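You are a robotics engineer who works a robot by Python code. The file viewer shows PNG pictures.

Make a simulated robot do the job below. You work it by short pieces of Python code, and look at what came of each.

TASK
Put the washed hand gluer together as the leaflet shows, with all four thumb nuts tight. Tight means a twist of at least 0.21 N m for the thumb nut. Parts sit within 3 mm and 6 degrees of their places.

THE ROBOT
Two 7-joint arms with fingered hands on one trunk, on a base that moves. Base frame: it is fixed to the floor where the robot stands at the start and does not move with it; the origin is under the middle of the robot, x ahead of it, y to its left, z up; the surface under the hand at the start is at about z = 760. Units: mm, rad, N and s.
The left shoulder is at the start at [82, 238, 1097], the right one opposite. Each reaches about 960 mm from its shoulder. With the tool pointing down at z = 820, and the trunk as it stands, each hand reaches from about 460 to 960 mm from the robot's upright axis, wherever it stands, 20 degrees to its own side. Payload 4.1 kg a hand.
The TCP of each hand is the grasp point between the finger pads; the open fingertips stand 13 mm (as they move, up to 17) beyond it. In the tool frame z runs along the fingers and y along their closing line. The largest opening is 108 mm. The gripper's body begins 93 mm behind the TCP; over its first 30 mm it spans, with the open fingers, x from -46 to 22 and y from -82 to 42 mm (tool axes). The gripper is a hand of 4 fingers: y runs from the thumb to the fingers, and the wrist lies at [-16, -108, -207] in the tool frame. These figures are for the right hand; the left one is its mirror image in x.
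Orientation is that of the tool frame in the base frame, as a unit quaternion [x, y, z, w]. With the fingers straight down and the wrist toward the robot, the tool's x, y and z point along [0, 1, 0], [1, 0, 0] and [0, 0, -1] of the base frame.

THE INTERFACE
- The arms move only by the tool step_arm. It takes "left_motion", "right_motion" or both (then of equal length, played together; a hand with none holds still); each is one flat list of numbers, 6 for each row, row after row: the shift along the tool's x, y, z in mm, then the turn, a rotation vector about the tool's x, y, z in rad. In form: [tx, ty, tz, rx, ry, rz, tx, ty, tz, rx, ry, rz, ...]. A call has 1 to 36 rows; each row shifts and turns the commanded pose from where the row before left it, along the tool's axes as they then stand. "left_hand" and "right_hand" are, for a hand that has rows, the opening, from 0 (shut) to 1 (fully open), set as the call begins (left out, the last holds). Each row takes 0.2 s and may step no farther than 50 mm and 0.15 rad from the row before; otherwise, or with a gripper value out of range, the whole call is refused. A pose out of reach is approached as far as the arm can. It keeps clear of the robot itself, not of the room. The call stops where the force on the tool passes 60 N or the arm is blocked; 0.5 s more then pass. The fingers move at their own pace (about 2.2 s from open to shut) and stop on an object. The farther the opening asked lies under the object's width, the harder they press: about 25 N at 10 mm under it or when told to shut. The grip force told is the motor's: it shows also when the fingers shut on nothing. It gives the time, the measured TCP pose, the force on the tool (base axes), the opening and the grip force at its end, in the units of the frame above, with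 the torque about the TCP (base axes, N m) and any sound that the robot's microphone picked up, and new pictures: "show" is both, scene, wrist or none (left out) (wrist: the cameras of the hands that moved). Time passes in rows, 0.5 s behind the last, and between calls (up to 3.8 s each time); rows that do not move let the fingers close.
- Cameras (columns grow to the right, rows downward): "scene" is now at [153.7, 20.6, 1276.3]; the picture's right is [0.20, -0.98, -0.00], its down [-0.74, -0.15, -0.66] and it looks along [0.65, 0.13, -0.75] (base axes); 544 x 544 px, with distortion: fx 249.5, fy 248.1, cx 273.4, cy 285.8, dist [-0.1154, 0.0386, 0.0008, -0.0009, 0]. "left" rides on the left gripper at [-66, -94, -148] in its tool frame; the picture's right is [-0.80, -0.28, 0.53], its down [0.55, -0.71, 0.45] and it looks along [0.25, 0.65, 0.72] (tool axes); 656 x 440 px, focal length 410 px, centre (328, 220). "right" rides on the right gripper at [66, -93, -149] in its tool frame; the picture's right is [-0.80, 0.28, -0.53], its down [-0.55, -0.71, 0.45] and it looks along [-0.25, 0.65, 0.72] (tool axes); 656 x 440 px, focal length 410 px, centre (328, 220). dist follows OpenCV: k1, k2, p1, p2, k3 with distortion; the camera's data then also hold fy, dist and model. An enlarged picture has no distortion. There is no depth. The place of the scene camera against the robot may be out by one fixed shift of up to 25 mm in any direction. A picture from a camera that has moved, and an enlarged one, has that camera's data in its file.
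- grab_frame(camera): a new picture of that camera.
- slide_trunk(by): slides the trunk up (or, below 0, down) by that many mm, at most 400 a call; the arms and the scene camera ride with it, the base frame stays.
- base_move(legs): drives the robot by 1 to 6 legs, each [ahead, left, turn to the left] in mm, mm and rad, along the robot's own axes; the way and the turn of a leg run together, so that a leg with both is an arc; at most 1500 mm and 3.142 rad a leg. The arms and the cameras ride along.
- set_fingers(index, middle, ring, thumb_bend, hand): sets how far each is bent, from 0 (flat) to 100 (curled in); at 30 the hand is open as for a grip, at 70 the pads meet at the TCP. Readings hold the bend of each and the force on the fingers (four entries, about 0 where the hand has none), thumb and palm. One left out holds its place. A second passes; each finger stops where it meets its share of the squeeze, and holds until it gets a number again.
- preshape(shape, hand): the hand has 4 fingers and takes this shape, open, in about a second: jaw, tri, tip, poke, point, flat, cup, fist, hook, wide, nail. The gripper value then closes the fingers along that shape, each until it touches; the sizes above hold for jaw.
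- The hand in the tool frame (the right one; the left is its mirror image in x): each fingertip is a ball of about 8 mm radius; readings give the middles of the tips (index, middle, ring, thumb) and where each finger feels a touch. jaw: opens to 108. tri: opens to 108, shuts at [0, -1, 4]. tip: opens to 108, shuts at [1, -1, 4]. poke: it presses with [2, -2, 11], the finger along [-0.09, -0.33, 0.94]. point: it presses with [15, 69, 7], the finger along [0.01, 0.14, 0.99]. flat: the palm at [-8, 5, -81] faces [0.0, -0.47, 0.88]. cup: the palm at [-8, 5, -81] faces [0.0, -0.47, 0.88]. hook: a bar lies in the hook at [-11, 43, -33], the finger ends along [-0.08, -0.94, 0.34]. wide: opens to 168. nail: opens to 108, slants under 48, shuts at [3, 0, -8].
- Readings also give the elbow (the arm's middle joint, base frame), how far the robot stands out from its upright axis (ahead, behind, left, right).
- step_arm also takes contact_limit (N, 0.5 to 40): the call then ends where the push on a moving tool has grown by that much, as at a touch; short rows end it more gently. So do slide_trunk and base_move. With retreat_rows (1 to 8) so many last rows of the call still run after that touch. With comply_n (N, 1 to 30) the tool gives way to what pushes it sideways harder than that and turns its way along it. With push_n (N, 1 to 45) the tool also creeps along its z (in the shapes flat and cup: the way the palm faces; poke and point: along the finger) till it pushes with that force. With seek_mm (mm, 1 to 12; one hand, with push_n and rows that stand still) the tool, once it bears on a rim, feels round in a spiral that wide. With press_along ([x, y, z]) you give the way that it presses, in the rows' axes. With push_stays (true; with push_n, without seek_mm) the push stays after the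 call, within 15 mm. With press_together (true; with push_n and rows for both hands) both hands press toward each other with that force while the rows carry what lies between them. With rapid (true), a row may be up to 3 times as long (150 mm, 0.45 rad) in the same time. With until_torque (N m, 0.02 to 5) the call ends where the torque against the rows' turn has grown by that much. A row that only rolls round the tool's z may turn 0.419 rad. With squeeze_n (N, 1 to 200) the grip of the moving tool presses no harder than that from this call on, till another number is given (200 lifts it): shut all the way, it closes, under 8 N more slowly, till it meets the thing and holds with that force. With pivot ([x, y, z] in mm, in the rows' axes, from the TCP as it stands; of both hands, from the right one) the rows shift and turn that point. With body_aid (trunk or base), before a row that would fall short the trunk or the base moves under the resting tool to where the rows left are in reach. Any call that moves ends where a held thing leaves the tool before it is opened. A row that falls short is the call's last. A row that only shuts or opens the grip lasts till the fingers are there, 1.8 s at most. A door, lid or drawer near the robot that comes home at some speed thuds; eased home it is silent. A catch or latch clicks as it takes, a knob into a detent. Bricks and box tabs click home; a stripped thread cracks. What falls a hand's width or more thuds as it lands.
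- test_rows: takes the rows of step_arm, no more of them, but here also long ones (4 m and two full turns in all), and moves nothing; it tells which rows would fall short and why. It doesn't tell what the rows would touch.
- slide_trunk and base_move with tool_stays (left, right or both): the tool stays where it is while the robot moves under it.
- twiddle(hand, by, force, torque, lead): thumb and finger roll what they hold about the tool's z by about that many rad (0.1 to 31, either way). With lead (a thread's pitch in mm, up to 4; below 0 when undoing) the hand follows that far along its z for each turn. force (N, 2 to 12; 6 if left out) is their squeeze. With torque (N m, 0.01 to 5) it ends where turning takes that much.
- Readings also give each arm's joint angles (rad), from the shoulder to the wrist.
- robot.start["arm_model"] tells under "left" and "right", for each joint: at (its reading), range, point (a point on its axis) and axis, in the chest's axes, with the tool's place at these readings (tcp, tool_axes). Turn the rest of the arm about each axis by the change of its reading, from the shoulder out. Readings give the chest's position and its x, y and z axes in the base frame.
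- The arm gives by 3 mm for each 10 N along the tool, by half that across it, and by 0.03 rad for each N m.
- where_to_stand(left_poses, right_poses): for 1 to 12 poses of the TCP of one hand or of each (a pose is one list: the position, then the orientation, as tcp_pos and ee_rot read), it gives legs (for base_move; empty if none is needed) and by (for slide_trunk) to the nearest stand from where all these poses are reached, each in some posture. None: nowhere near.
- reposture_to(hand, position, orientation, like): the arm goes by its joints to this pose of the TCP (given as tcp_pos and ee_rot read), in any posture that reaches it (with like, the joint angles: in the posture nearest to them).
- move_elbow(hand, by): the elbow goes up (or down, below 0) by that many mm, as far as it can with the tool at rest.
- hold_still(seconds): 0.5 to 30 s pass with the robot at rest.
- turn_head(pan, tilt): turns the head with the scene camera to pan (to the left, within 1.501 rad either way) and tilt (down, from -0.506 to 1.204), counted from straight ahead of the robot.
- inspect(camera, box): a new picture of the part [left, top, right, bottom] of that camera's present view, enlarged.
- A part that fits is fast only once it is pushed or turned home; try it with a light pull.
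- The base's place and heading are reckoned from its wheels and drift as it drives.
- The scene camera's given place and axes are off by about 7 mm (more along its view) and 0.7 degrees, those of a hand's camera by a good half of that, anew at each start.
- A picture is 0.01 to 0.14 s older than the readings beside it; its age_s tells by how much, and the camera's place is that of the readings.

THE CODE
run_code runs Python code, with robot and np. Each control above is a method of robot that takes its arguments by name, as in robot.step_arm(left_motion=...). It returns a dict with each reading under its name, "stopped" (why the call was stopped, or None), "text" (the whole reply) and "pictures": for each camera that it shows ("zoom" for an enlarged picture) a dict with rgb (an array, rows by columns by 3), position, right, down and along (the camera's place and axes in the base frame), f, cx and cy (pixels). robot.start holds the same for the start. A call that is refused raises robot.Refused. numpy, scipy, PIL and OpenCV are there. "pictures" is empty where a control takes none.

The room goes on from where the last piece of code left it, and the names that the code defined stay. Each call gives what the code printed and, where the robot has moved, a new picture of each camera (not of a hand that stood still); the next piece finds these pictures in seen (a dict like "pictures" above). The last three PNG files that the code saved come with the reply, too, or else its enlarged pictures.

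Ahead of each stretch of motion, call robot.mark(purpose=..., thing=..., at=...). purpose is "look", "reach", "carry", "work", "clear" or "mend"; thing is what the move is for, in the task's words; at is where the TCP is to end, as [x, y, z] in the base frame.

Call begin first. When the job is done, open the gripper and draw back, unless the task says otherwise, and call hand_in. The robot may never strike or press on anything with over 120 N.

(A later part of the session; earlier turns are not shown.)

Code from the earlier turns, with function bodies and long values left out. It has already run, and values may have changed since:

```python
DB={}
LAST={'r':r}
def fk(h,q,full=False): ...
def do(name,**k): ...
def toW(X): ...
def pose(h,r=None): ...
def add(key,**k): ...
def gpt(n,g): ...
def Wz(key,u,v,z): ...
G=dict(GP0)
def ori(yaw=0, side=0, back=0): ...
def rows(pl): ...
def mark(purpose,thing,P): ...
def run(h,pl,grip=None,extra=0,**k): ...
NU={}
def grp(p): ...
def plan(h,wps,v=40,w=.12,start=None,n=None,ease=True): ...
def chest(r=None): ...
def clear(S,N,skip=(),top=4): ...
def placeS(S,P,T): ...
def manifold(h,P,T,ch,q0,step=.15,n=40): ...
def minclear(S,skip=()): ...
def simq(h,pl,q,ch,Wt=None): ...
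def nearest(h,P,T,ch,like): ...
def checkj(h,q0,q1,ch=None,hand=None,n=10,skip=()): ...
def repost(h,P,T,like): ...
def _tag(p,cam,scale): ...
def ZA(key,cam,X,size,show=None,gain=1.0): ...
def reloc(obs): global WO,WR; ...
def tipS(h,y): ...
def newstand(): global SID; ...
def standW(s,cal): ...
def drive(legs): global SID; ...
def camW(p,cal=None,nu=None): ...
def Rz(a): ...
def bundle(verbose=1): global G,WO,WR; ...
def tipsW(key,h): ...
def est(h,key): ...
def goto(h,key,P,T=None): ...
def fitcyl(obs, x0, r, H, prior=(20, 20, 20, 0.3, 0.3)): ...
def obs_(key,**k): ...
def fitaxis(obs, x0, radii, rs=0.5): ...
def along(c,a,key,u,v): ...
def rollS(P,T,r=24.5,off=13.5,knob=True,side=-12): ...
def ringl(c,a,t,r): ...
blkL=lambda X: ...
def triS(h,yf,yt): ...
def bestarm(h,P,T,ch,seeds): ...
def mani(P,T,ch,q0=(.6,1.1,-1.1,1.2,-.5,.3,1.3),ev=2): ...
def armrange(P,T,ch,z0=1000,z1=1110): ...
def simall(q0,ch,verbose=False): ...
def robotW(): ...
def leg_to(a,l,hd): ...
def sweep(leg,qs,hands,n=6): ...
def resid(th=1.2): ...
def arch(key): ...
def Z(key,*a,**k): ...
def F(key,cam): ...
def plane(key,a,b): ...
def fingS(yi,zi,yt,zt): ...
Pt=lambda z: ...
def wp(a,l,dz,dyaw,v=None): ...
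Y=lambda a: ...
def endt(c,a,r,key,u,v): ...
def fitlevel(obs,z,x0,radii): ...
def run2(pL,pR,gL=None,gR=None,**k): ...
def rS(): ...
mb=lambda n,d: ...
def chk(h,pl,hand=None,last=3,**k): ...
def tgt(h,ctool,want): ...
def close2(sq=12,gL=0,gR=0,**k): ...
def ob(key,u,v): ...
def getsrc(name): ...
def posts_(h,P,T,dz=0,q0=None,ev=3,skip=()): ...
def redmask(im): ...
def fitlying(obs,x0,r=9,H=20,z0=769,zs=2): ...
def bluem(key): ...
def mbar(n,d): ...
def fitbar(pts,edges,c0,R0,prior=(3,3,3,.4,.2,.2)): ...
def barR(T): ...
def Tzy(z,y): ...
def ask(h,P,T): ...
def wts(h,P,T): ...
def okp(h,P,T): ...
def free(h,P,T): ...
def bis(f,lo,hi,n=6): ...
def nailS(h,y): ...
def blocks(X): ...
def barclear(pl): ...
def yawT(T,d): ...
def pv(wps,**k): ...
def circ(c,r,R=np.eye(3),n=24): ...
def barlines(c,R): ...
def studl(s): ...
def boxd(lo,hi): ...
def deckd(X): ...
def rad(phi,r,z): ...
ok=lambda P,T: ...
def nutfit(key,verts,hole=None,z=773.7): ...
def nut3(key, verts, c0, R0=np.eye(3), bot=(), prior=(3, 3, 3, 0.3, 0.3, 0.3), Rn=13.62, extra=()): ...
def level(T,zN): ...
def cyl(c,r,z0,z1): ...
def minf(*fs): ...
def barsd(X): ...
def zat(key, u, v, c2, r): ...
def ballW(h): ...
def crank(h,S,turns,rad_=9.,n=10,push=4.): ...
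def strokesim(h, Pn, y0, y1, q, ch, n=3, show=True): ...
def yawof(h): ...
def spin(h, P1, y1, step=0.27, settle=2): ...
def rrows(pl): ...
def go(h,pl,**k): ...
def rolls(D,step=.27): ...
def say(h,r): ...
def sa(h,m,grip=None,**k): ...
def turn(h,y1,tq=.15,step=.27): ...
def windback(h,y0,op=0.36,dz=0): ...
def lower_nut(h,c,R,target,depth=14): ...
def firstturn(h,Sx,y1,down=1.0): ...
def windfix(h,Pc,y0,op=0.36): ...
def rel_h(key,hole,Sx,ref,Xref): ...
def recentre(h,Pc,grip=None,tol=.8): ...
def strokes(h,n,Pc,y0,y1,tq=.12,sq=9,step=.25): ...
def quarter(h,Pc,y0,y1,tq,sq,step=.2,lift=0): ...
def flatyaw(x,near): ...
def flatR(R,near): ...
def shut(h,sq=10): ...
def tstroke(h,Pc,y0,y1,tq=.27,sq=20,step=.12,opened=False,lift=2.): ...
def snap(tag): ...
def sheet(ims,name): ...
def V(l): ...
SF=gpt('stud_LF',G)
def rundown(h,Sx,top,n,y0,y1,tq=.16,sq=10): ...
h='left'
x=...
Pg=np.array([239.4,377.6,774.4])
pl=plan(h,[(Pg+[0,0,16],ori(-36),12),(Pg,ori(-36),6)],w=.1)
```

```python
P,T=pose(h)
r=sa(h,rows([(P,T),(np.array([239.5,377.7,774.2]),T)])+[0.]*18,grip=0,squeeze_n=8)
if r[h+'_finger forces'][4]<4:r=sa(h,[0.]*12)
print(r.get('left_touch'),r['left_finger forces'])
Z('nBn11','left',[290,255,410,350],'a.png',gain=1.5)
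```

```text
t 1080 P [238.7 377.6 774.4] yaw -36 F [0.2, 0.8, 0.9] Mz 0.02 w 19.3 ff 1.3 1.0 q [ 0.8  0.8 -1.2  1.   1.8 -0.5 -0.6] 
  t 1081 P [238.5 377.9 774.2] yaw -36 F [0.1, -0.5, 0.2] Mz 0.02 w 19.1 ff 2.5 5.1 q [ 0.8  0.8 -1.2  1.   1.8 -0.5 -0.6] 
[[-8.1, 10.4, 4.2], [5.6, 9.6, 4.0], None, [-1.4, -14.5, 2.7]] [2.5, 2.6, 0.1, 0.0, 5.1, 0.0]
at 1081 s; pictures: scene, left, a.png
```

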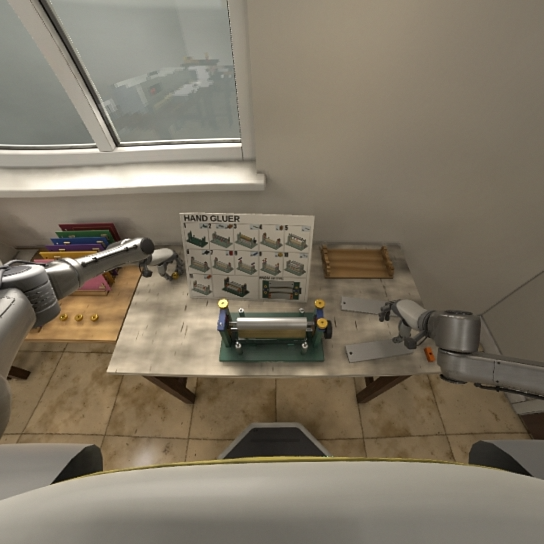

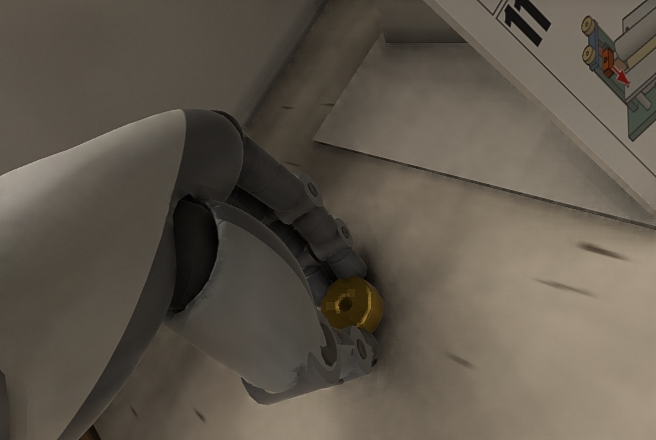

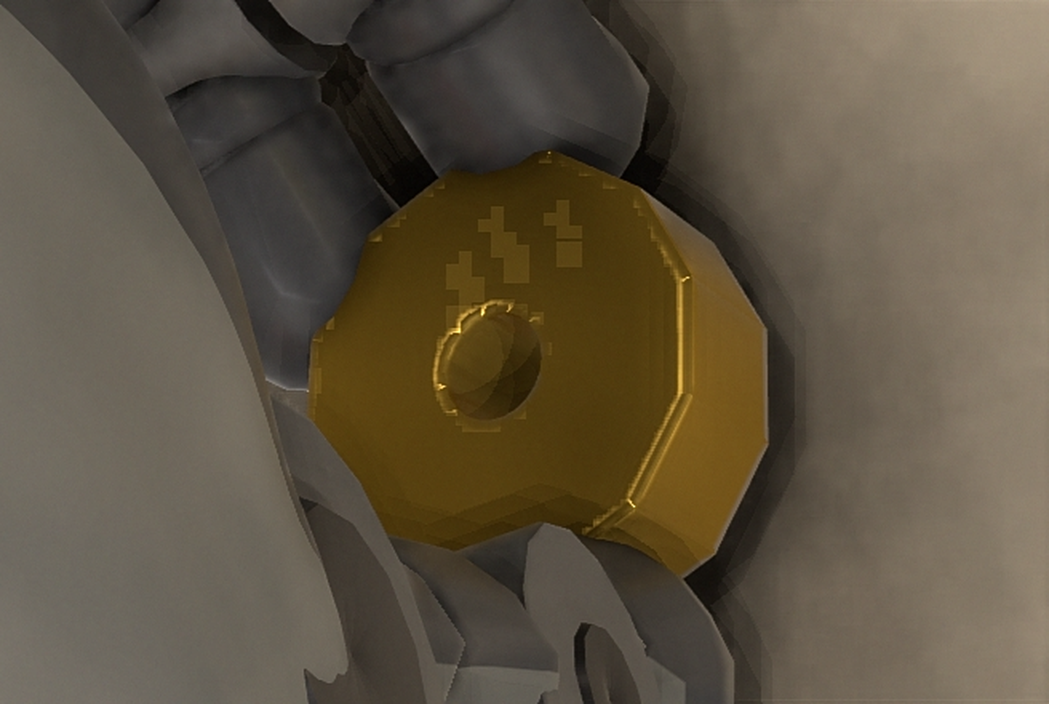

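```python
P,T=pose(h)
c,R=nut3('nBn11',[(549,152),(640,186),(690,279),(691,396),(634,505),(309,416),(313,335)],np.r_[239.4,377.6,773.7],bot=[(767,329),(768,441),(716,554),(714,244)])
print('rel',T.T@(c-P))
Ph=np.r_[SF[:2],939.]
def carry(yh):
    return plan(h,[(P+[0,0,22],T,10),([185,382,845],ori(-40),40),([70,350,905],ori(-48),45),([-25,240,946],ori(yh+4),45),(Ph+[0,12,4],ori(yh),25),(Ph,ori(yh),10)],w=.12)
pl=carry(-60);Q=chk(h,pl,hand=triS(h,18,18))
ch=chest();Pn=np.r_[SF[:2],922.6]
M=manifold(h,Ph,ori(-60),ch,Q[-1],step=.2,n=8)
for qq in M[::2]:
    el=ch[0]+ch[1]@fk(h,qq,True)[2][3]
    Q2=simq(h,[(Ph,ori(-60))]+[(Pn,ori(y)) for y in np.linspace(-60,-10,6)],qq,ch)
    print(qq.round(2),el.round());strokesim(h,Pn,-10,-205,Q2[-1],ch,n=3,show=False)
```

```text
nut top [237.19 377.15 773.82] tilt [ 0.3 -1.3] vertex ang 14.7 sd [0.28 0.04 0.42] [0.3 0.4 0.2] rms 2.67
rel [-1.38 -0.63  0.38]
left 20 rows; min lim 0.14 min clear [(15, 'index', 'posts', '16'), (16, 'index', 'posts', '17')] q_end [ 0.65  1.14 -1.31  2.37  0.58 -0.77  0.52]
[ 0.1   0.52 -0.45  2.35  0.73 -1.47 -0.18] [-344.  413. 1006.]
lim [ 1.07  0.57  1.49  0.16  1.21 -0.12  0.93] min|q6| 1.25 step 0.28 (165, 'wrist', 'nuts')
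[ 0.18  0.74 -0.62  2.36  0.76 -1.27 -0.  ] [-317.  476. 1056.]
lim [1.15 0.77 1.31 0.15 1.11 0.03 0.92] min|q6| 0.98 step 0.35 (165, 'wrist', 'nuts')
[ 0.31  0.92 -0.83  2.36  0.74 -1.08  0.17] [-284.  518. 1113.]
lim [1.24 0.94 1.1  0.14 1.   0.19 0.89] min|q6| 0.74 step 0.43 (165, 'wrist', 'nuts')
[ 0.47  1.05 -1.06  2.36  0.68 -0.91  0.34] [-251.  541. 1167.]
lim [1.36 1.09 0.8  0.14 0.85 0.36 0.84] min|q6| 0.42 step 0.59 (165, 'wrist', 'nuts')
[ 0.65  1.13 -1.31  2.35  0.58 -0.77  0.51] [-221.  549. 1215.]
lim [1.5  1.07 0.56 0.14 0.77 0.55 0.81] min|q6| 0.27 step 0.81 (165, 'wrist', 'nuts')
[ 0.84  1.18 -1.55  2.34  0.46 -0.65  0.7 ] [-194.  547. 1257.]
lim [ 0.96  0.4  -0.47  0.14 -0.57  0.59  0.81] min|q6| 0.23 step 0.81 (166, 'wrist', 'nuts')
[ 1.01  1.18 -1.78  2.31  0.3  -0.56  0.9 ] [-170.  539. 1292.]
lim [ 0.96  0.4  -0.46  0.13  1.6   0.59  1.41] min|q6| 0.07 step 0.67 (168, 'wrist', 'nuts')
[ 1.17  1.17 -1.98  2.28  0.12 -0.48  1.14] [-148.  526. 1322.]
lim [ 1.05  0.61 -0.26  0.13  2.25  0.63  1.24] min|q6| 0.0 step 0.34 (164, 'wrist', 'nuts')
[ 1.3   1.14 -2.15  2.23 -0.08 -0.42  1.39] [-128.  511. 1349.]
lim [1.21 0.83 0.06 0.14 2.13 0.69 1.07] min|q6| 0.05 step 0.29 (160, 'wrist', 'nuts')
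at 1081 s; pictures: none, as the robot has not moved
```

```python
Ph=np.r_[SF[:2],940.5];mark('carry','thumb nut',Ph)
pl=carry(-60);r=run(h,pl)
el=toW(r['left_elbow'])[2]
if r['left_width']>16 and el>1140:
    r=do('move_elbow',hand='left',by=float(1110-el));say(h,r)
Z('lf1','left',[280,245,460,385],'a.png',gain=1.3)
```

```text
left t 1085.0 P [-43.38 143.36 940.  ] F [-0.19  0.31 -0.1 ] M [-0.    0.01 -0.02] w 19.5 grip 8.0 ff [3.8, 3.6, 0.0, 0.1, 7.0, 0.0]
   q [0.635, 1.141, -1.293, 2.372, 0.569, -0.78, 0.508] elbow [-224.19  553.61 1213.2 ] chest z 1339.3
   left_touch [[-7.9, 11.3, 4.1], [7.4, 8.3, 3.7], None, [-0.6, -13.8, 3.2]]
   err [-1.93  0.35 -0.5 ] rot deg [ 0.13 -0.34 -0.16]
    ["left joints allow a turn about the tool's z of: [4.538, -1.396]"]
  t 1086 P [-43.2 143.2 940.5] yaw -60 F [-0.2, -0.1, -0.2] Mz -0.03 w 19.5 ff 3.7 6.9 q [ 0.3  0.9 -0.8  2.4  0.7 -1.1  0.2]
at 1086 s; pictures: scene, left, a.png
```

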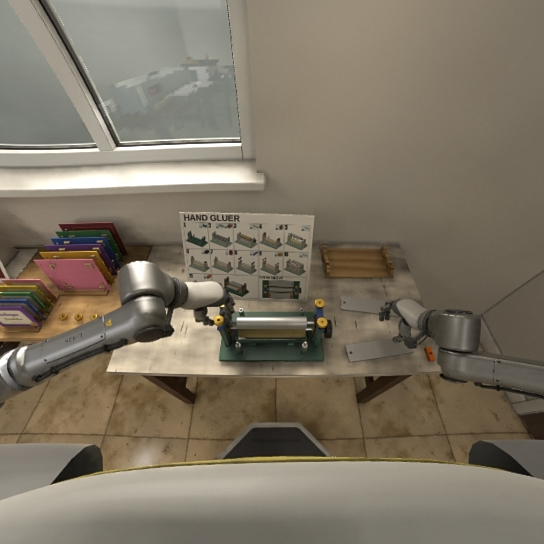

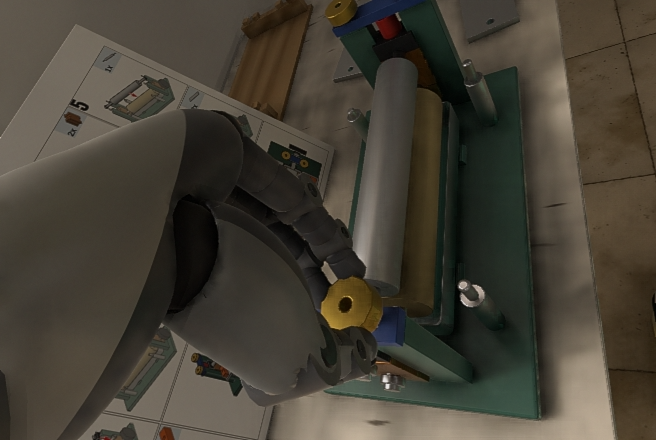

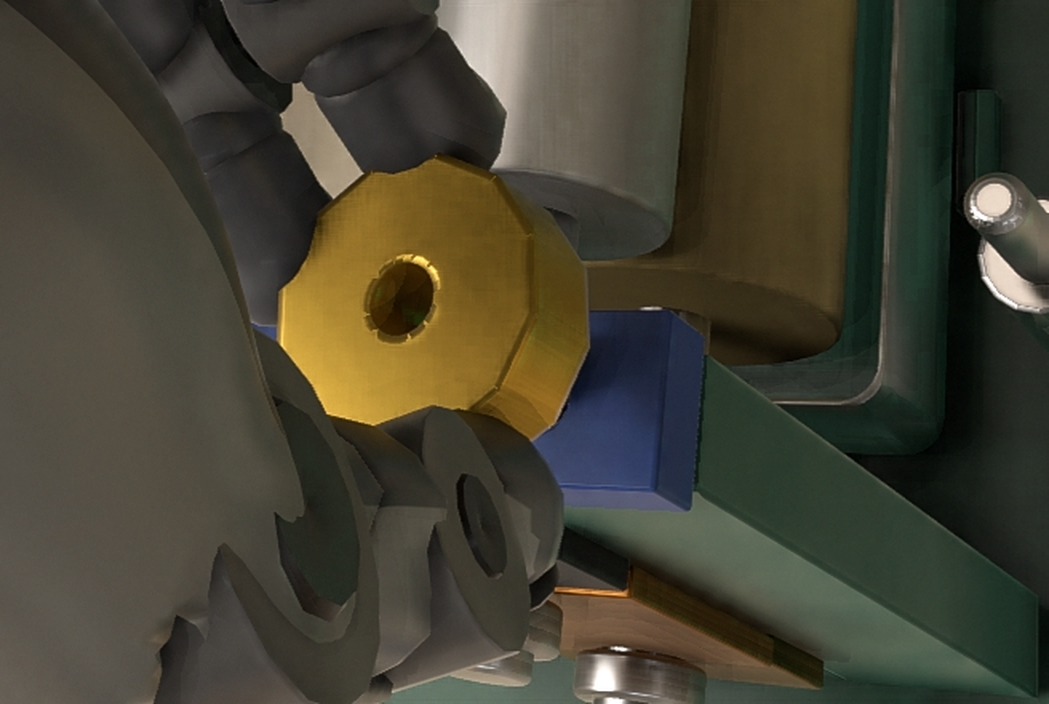

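```python
print(getsrc('add'));print(getsrc('gpt'));print(getsrc('bundle')[:2500]);print(getsrc('studl'))
Z('lf2','left',[290,255,410,350],'a.png',gain=1.2)
Z('lf3','left',[335,45,495,135],'b.png',gain=1.6)
ZA('lf4','scene',np.r_[SF[:2],925],44,'c.png',1.4)
```

```text
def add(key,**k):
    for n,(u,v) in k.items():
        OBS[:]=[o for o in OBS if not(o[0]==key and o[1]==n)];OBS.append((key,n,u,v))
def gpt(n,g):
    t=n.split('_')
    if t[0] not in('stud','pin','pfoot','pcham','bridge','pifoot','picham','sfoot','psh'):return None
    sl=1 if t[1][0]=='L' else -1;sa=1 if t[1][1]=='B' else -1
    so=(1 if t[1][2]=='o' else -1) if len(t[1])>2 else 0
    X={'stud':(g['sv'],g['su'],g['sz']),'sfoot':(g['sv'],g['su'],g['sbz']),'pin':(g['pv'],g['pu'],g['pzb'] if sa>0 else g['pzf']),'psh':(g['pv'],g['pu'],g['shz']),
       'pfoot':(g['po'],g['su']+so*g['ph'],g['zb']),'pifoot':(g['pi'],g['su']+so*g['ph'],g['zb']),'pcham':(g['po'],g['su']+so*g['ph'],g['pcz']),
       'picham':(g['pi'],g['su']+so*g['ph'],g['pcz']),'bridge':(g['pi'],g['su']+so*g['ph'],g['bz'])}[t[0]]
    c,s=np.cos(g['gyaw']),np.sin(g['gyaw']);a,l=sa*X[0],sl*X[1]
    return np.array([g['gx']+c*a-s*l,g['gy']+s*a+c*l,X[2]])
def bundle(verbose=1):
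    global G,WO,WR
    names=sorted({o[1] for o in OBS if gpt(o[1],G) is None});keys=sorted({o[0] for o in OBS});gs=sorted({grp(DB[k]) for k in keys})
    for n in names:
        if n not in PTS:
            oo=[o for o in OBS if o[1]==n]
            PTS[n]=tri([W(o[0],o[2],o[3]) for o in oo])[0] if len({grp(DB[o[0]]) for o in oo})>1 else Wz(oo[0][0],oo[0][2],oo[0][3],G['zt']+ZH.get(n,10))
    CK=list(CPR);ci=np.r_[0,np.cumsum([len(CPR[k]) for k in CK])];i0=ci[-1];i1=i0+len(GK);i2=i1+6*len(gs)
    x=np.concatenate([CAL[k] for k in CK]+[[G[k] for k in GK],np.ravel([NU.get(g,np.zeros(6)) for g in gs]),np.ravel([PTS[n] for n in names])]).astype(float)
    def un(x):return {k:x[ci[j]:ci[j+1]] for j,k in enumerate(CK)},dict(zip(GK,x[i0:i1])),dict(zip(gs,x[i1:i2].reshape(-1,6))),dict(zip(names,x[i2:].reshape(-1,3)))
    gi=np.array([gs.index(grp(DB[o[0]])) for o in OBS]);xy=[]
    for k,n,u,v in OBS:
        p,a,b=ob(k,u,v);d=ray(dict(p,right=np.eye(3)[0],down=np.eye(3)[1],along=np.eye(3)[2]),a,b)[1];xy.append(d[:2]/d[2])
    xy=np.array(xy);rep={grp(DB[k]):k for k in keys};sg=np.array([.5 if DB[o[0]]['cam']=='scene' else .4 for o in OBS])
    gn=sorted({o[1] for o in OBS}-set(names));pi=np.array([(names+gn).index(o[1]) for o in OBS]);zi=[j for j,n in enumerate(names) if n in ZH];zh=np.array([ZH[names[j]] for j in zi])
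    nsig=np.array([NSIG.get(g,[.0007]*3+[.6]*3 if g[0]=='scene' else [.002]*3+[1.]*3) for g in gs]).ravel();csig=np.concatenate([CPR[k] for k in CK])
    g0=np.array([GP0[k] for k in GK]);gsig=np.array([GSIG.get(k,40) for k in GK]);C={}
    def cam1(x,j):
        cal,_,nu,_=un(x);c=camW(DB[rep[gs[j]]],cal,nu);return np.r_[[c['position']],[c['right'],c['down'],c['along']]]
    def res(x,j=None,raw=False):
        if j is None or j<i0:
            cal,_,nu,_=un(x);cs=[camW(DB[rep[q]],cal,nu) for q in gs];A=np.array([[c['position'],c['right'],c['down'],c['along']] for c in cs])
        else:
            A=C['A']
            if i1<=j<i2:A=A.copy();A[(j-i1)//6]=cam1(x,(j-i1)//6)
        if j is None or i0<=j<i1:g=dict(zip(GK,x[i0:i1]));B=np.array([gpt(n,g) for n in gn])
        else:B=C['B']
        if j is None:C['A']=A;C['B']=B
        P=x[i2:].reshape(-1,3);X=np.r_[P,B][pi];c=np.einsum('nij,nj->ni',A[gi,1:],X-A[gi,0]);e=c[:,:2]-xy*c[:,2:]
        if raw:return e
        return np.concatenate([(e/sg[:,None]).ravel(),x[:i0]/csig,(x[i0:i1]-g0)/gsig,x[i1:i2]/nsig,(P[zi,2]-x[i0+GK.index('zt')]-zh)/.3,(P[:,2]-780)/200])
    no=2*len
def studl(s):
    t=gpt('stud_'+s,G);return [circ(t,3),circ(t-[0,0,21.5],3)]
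at 1086 s; pictures: a.png, b.png, c.png
```

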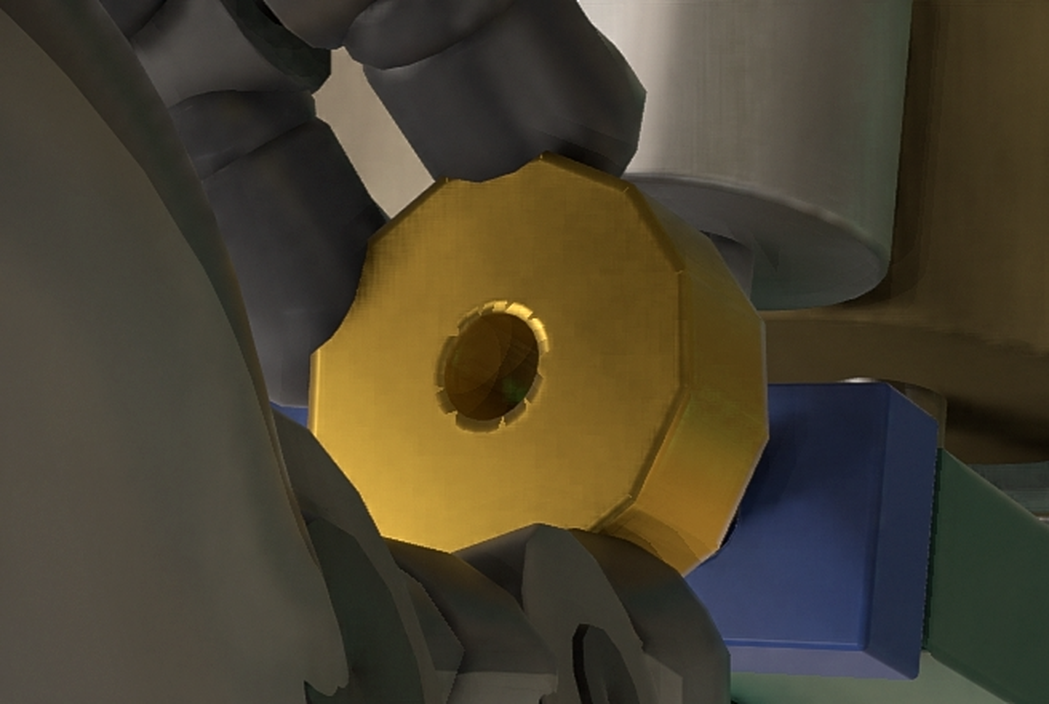

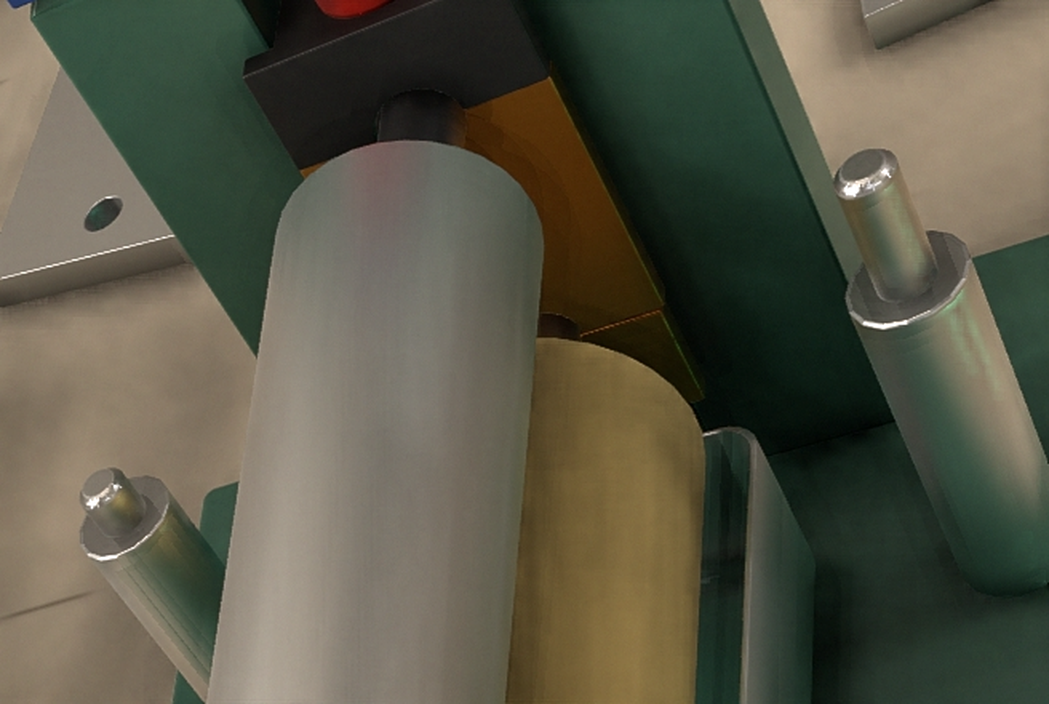

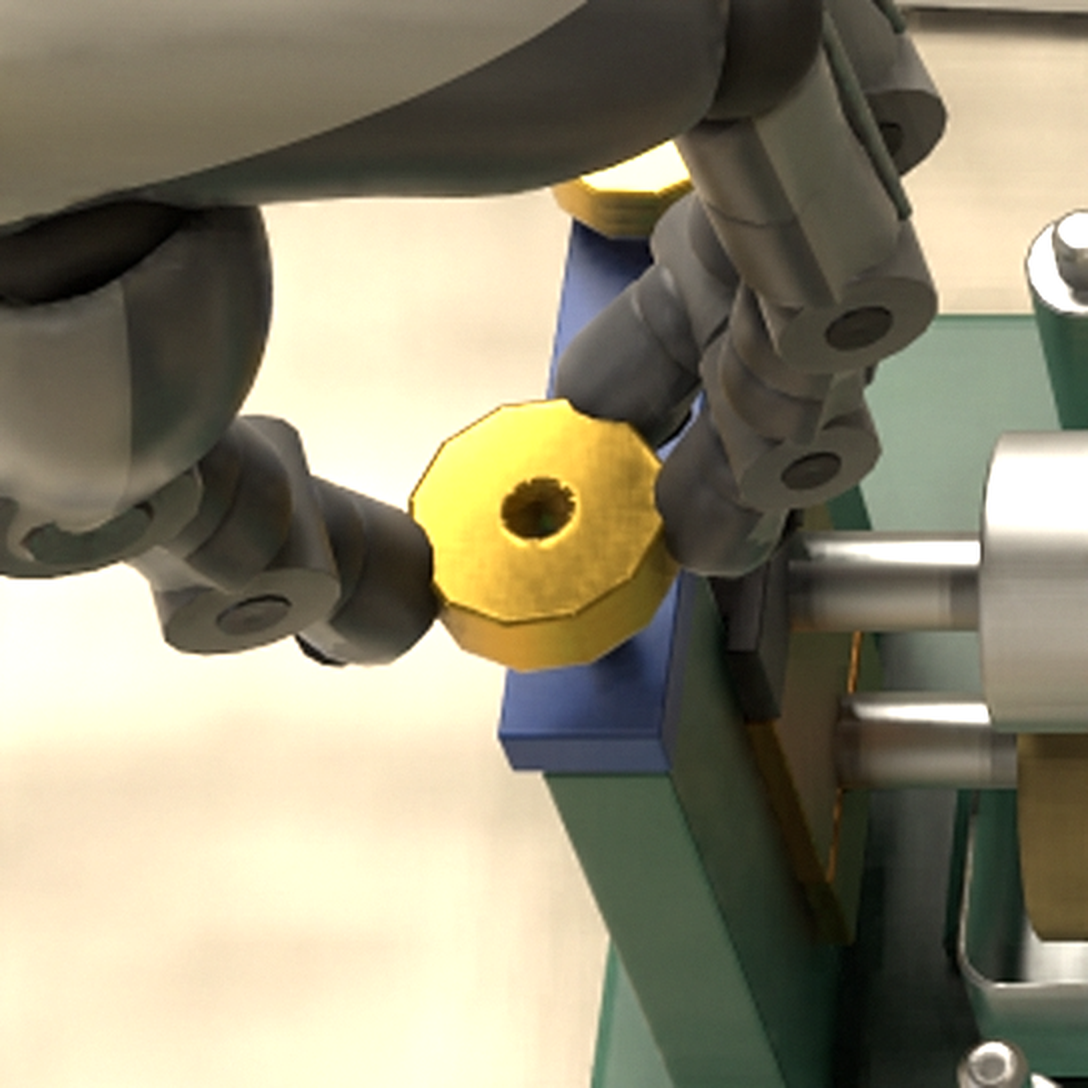

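```python
add('lf1',pin_LF=(993,200));add('lf3',pin_RF=(861,165),pin_RB=(100,484),psh_RF=(909,280),psh_RB=(124,518));add('lf4',pin_LF=(990,1060),pin_LB=(1074,232))
bundle(0)
P,T=pose(h)
c,R=nut3('lf2',[(545,152),(632,182),(683,272),(686,390),(635,502),(309,430),(446,178)],P+[-1,0,-.5],bot=[(765,323),(767,440),(718,552)],
  extra=[('lf2',492,366,2),('lf4',538,511,2),('lf4',512,622,0),('lf4',576,614,0),('lf4',629,580,0),('lf4',411,502,0),('lf4',445,441,0),('lf4',501,406,0),('lf4',628,424,0),('lf4',522,671,1),('lf4',589,662,1),('lf4',462,648,1)])
SF=gpt('stud_LF',G);print(SF,'hub',c-13.5*R[:,2],'P',P)
```

```text
nut top [-44.55 143.43 939.95] tilt [0.1 0.6] vertex ang 22.7 sd [0.05 0.03 0.08] [0.3 0.3 0.1] rms 2.83
[-41.44 143.   918.69] hub [-44.69 143.46 926.45] P [-43.27 143.17 940.5 ]
at 1086 s; pictures: none, as the robot has not moved
```

```python
P0_,T0_=pose(h);rel=(T0_.T@(c-P0_),T0_.T@R)
r=lower_nut(h,c,R,SF)
P,T=pose(h);print('nut top now',P+T@rel[0])
Z('lf5','left',[290,255,410,350],'a.png',gain=1.2)
```

```text
STOPPED: stopped in row 10 (left hand): the force on the tool changed by as much as was asked; the commanded pose now lies on the row's line, as far along as the tool got
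left t 1088.8 P [-38.08 143.24 927.3 ] F [ 3.31  0.04 -1.1 ] M [ 0.    0.01 -0.01] w 17.9 grip 7.6 ff [4.1, 4.6, 0.0, 0.0, 6.9, 0.0]
   q [0.29, 0.913, -0.838, 2.356, 0.7, -1.061, 0.152] elbow [-289.8   516.52 1104.9 ] chest z 1337.8
   left_touch [[-8.1, 9.7, 3.6], [6.5, 8.6, 3.7], None, [-1.0, -13.2, 2.8]]
   err [2.06 0.5  3.63] rot deg [0.24 0.07 0.1 ]
    ["left joints allow a turn about the tool's z of: [4.538, -2.094]", "stopped in row 10 (left hand): the force on the tool changed by as much as was asked; the commanded pose now lies on the row's line, as far along as the tool got"]
nut top now [-39.35 143.5  926.74]
at 1089 s; pictures: scene, left, a.png
```

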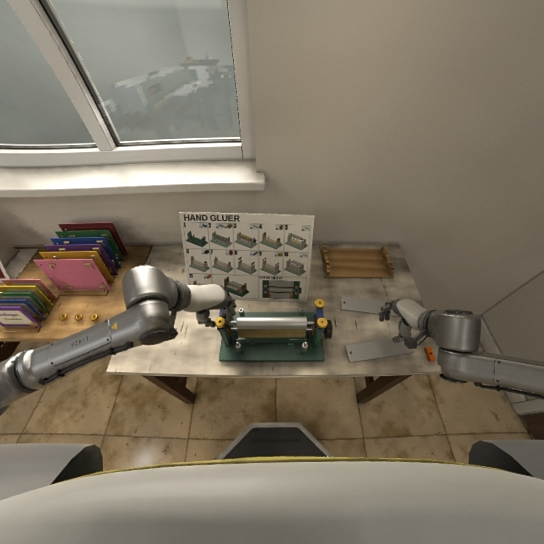

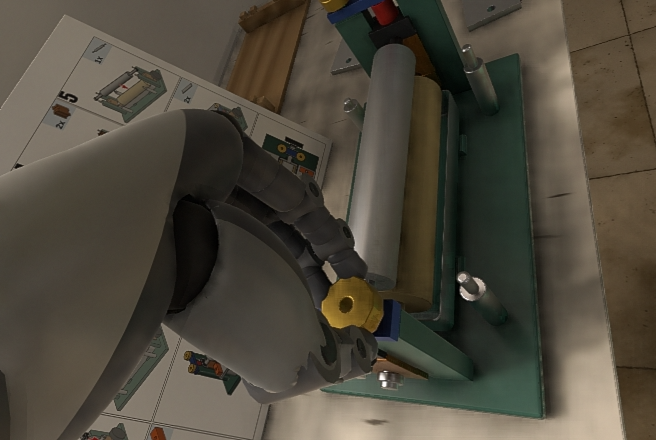

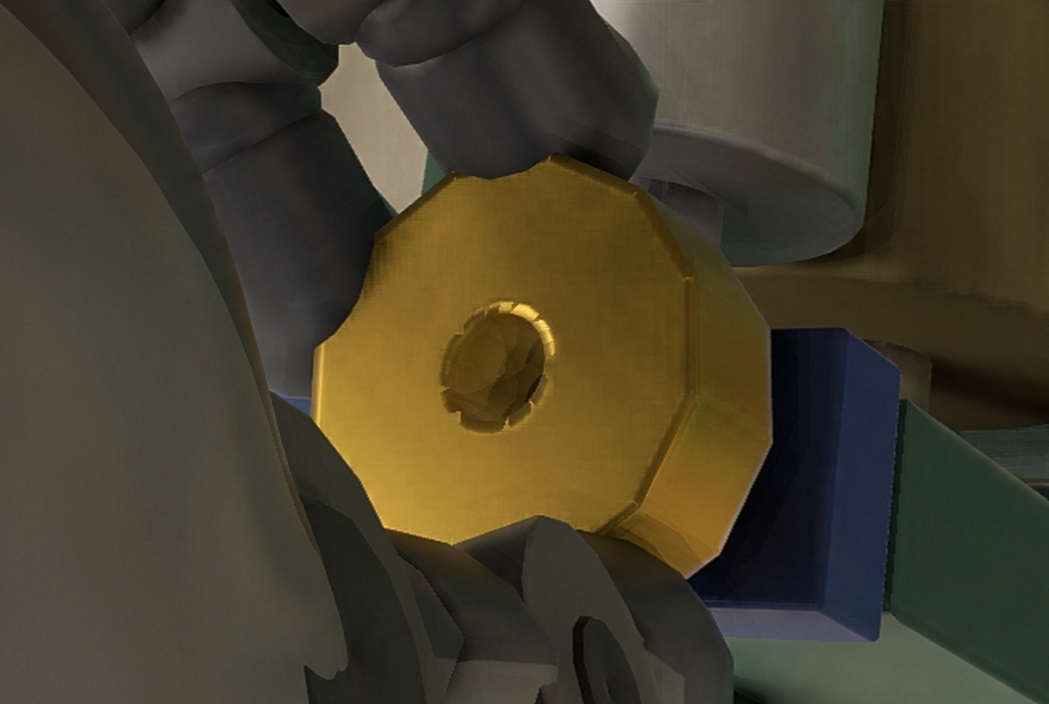

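```python
print(LAST['r']['left_wrist_force'],LAST['r']['left_moment'])
Z('lf6','left',[335,35,505,310],'a.png',gain=1.5)
ZA('lf7','scene',np.r_[SF[:2],915],44,'b.png',1.3)
```

```text
[3.0, 1.4, -1.1] [0.0, 0.01, -0.01]
at 1089 s; pictures: a.png, b.png
```

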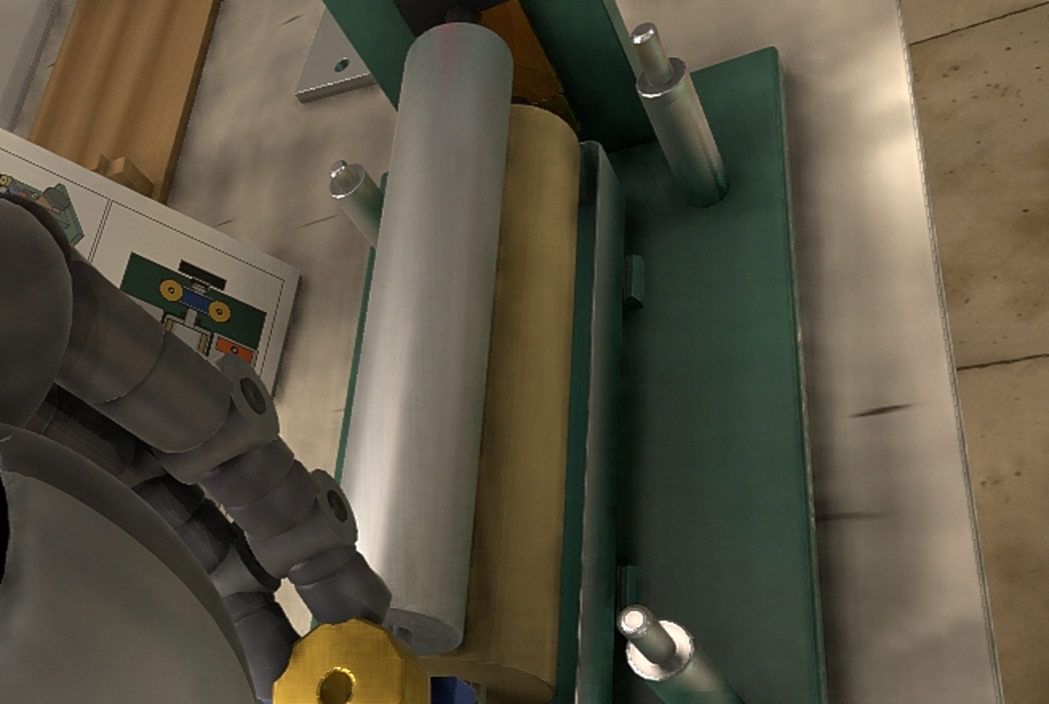

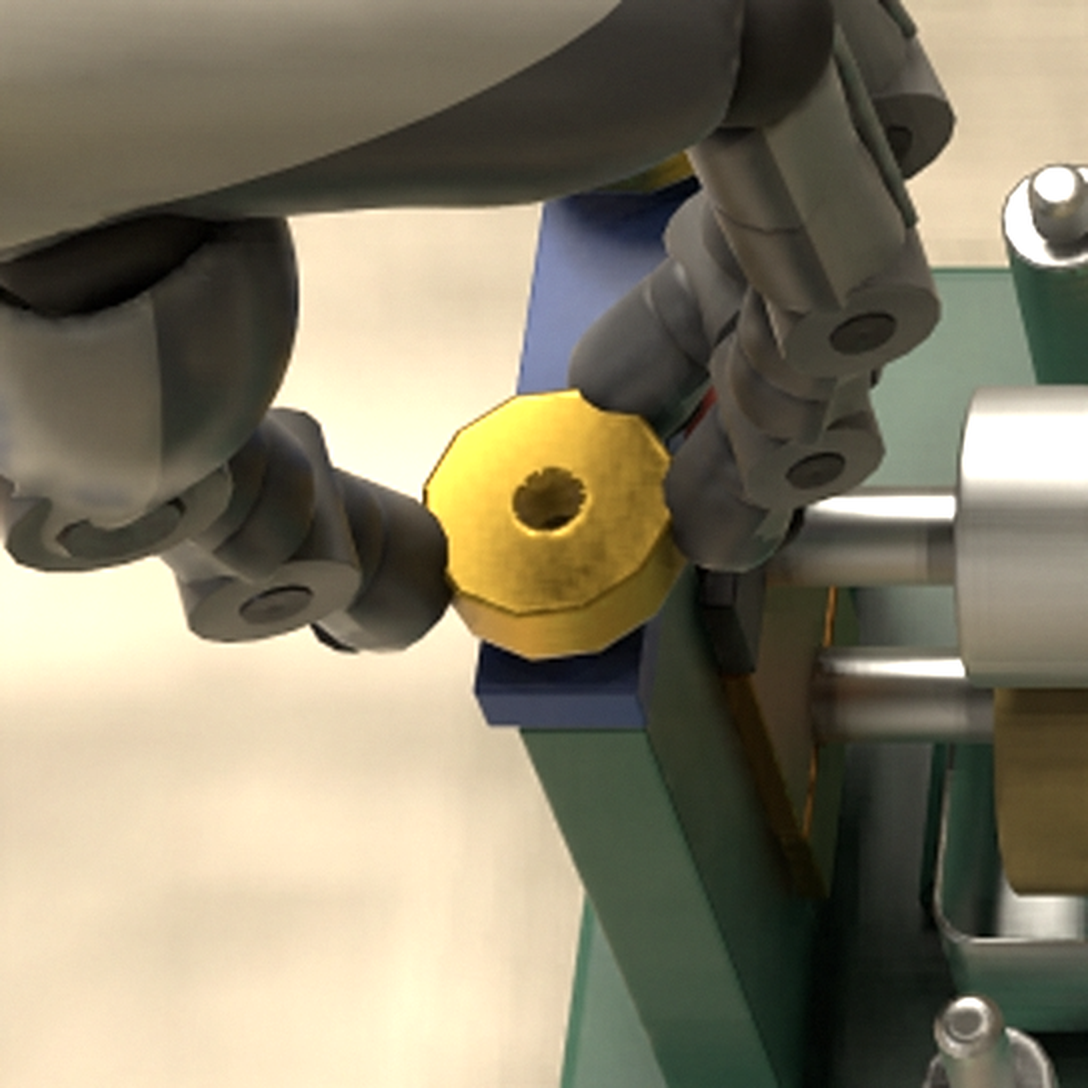

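```python
add('lf6',pin_LF=(633,620),pin_RF=(642,31),pin_RB=(337,166));add('lf7',pin_LF=(965,1020),pin_LB=(1054,186))
bundle(0)
P,T=pose(h)
c,R=nut3('lf5',[(553,153),(639,190),(691,278),(695,398),(638,505),(312,423),(456,172)],P+[-1,0,-.5],bot=[(771,327),(772,443),(720,553)],
  extra=[('lf5',498,367,2),('lf7',549,501,2),('lf7',518,613,0),('lf7',584,606,0),('lf7',637,573,0),('lf7',425,492,0),('lf7',458,431,0),('lf7',516,395,0),('lf7',639,416,0),('lf7',534,660,1),('lf7',599,652,1),('lf7',479,638,1)])
print(gpt('stud_LF',G),'hub',c-13.5*R[:,2],'P',P)
print(getsrc('st'))
```

```text
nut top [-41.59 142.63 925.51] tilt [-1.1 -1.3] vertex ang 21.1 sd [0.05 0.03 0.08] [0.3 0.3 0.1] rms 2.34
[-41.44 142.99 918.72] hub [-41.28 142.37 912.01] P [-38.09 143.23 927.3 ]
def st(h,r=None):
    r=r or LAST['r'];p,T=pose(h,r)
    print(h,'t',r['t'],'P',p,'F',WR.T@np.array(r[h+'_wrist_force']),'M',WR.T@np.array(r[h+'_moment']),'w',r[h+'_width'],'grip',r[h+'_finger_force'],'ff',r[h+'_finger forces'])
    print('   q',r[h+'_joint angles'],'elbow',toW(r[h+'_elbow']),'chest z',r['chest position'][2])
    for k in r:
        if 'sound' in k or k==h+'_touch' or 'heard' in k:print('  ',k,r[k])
at 1089 s; pictures: none, as the robot has not moved
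```

```python
r=robot.grab_frame(camera='left');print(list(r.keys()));p=r['pictures']['left']
print(toW(p['position']))
P,T=pose(h);print(P+T@np.array([-66,-94,-148]))
print(getsrc('do'));print(getsrc('rel_h'))
```

```text
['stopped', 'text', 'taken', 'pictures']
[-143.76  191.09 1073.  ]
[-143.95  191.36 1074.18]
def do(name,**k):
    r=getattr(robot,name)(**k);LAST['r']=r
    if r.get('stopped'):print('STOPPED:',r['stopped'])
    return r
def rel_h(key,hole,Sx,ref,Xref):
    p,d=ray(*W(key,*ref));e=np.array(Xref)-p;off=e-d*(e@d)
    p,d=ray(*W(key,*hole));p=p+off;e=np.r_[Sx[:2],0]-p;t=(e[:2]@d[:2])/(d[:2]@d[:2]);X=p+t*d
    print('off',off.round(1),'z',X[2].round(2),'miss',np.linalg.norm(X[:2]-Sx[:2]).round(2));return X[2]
at 1089 s; pictures: none, as the robot has not moved
```

```python
for k in ['lf2','lf4','lf5','lf6','lf7']:
    g=grp(DB[k]);c_=camW(DB[k]);print(k,g,np.round(NU.get(g,np.zeros(6)),4),c_['position'].round(2),toW(DB[k]['position']).round(2))
print(getsrc('grp'))
c2,R2=nut3('lf5',[(553,153),(639,190),(691,278),(695,398),(638,505),(312,423),(456,172)],c,bot=[(771,327),(772,443),(720,553)],extra=[('lf5',498,367,2)])
print(Wz('lf7',549,501,925.5),Wz('lf5',498,367,925.5),Wz('lf5',498,367,926.7))
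```

```text
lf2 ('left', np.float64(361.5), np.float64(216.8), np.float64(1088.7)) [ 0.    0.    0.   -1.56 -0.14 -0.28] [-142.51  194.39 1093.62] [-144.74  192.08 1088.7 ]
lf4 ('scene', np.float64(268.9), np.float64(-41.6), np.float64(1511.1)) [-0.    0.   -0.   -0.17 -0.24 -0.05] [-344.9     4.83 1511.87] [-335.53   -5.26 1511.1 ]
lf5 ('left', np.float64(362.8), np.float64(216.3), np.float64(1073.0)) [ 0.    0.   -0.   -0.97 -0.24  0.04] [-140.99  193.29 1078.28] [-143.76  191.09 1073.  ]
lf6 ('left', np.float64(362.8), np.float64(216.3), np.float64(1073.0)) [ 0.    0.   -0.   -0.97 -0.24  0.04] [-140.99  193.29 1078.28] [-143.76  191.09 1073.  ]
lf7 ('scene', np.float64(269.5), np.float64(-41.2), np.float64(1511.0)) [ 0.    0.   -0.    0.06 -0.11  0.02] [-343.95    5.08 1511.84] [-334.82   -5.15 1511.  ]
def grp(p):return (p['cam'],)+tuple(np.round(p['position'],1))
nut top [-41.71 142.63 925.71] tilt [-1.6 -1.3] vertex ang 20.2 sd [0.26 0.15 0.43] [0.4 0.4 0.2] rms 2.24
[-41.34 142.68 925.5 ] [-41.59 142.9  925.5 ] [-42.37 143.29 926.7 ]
at 1089 s; pictures: none, as the robot has not moved
```

```python
r=do('hold_still',seconds=.5);say(h,r)
mark('work','thumb nut',np.r_[SF[:2],925])
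r=firstturn(h,SF,-205,down=1.0)
print(r.get('left_touch'))
Z('lf8','left',[290,255,410,350],'a.png',gain=1.2)
```

```text
t 1089 P [-38.1 143.2 927.3] yaw -60 F [2.7, 2.0, -0.2] Mz 0.03 w 17.9 ff 3.9 6.9 q [ 0.3  0.9 -0.8  2.4  0.7 -1.1  0.2] 
  t 1094 P [-46.1 139.6 926.5] yaw -205 F [3.2, 3.0, 0.4] Mz -0.01 w 18.7 ff 3.9 7.8 q [ 1.1  0.7 -1.4  2.   1.8 -1.7 -2.1] 
[[-8.8, 10.7, 4.0], [6.8, 6.8, 4.3], None, [0.3, -14.5, 3.4]]
at 1094 s; pictures: scene, left, a.png
```

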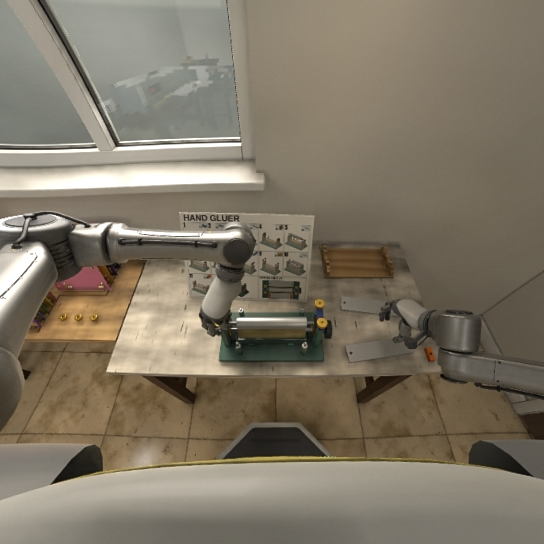

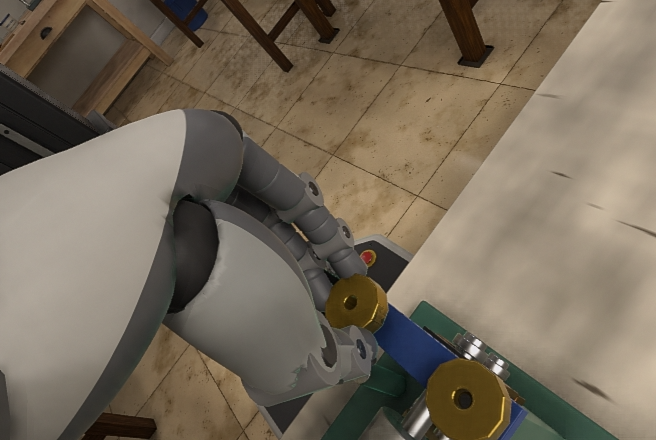

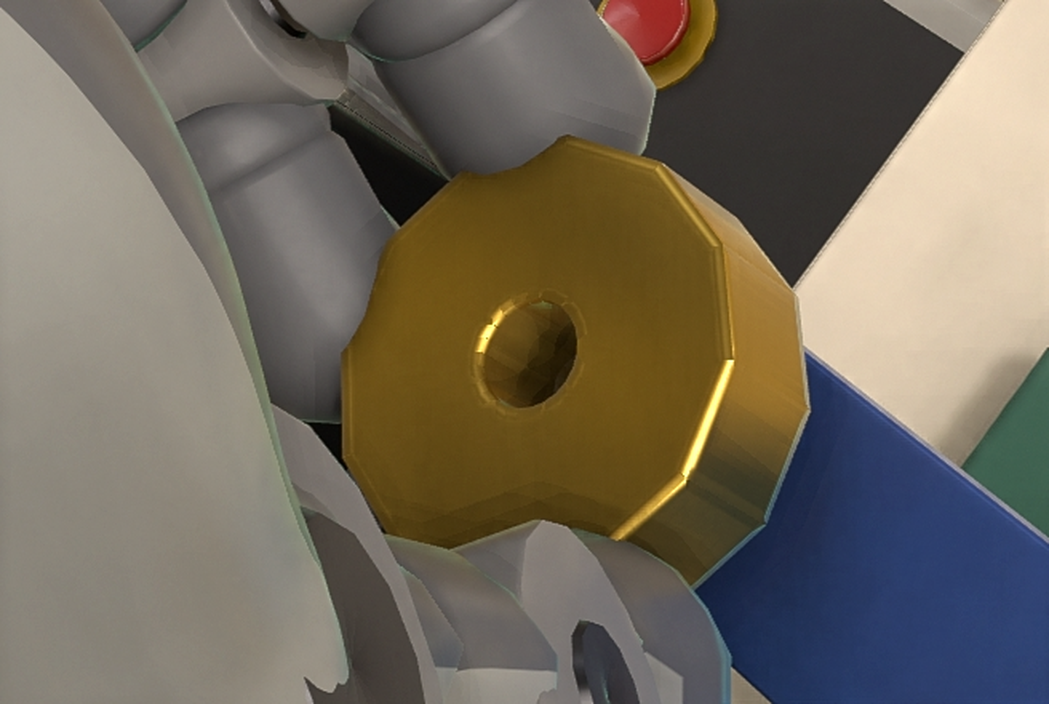

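```python
P,T=pose(h);print(T.T@(toW(DB['lf8']['position'])-P))
c,R=nut3('lf8',[(567,135),(662,164),(722,245),(733,360),(686,480),(344,459),(343,352)],np.r_[SF[:2],925],bot=[(797,293),(810,409),(766,524)],extra=[('lf8',528,352,2)],prior=(.7,.7,3,.05,.05,.3))
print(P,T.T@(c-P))
print(getsrc('camW'))
```

```text
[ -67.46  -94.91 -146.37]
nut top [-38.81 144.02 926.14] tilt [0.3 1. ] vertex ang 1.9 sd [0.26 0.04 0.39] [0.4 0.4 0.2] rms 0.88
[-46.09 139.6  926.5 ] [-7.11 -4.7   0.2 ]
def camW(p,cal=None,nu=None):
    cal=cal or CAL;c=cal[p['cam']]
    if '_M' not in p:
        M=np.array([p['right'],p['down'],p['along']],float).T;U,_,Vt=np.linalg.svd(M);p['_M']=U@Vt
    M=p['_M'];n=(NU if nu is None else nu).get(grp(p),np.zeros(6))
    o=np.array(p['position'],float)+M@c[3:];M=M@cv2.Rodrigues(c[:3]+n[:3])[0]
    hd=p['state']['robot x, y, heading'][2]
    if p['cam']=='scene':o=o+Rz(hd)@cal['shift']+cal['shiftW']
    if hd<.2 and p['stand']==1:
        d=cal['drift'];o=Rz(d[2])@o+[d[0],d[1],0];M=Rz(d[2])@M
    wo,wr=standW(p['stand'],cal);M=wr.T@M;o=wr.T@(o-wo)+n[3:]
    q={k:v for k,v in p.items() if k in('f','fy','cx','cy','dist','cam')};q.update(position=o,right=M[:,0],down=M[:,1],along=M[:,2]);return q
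at 1094 s; pictures: none, as the robot has not moved
```

```python
ch=chest();Pn=np.r_[SF[:2],923.];q=np.array(LAST['r']['left_joint angles'])
for y0,y1 in((5,-205),(0,-210),(10,-200)):
    Q=simq(h,[(Pn,ori(y)) for y in np.linspace(-205,y0,14)],q,ch);print(y0,y1);strokesim(h,Pn,y0,y1,Q[-1],ch,n=7)
H,HN=triS(h,28,28)
print(min(clear(placeS(H,Pn,ori(y)),HN,('bars','nuts'),1)[0] for y in range(-210,10,10)))
```

```text
5 -205
lim [1.33 0.96 0.35 0.11 0.76 0.3  0.83] min|q6| 0.14 step 0.72 (169, 'wrist', 'nuts')
    [ 0.45  0.79 -1.28  2.39 -0.01 -1.68  1.56] [ 1.45  0.67 -1.82  1.95  1.94 -1.36 -2.17]
0 -210
lim [1.33 1.   0.39 0.11 0.76 0.33 0.78] min|q6| 0.19 step 0.89 (169, 'wrist', 'nuts')
    [ 0.46  0.83 -1.28  2.4   0.   -1.61  1.5 ] [ 1.46  0.65 -1.84  1.96  1.92 -1.37 -2.22]
10 -200
lim [1.33 0.92 0.48 0.11 0.76 0.23 0.87] min|q6| 0.23 step 0.84 (169, 'wrist', 'nuts')
    [ 0.44  0.75 -1.26  2.38 -0.02 -1.76  1.61] [ 1.45  0.68 -1.82  1.94  1.97 -1.32 -2.13]
(14, 'thumb', 'posts')
at 1094 s; pictures: none, as the robot has not moved
```

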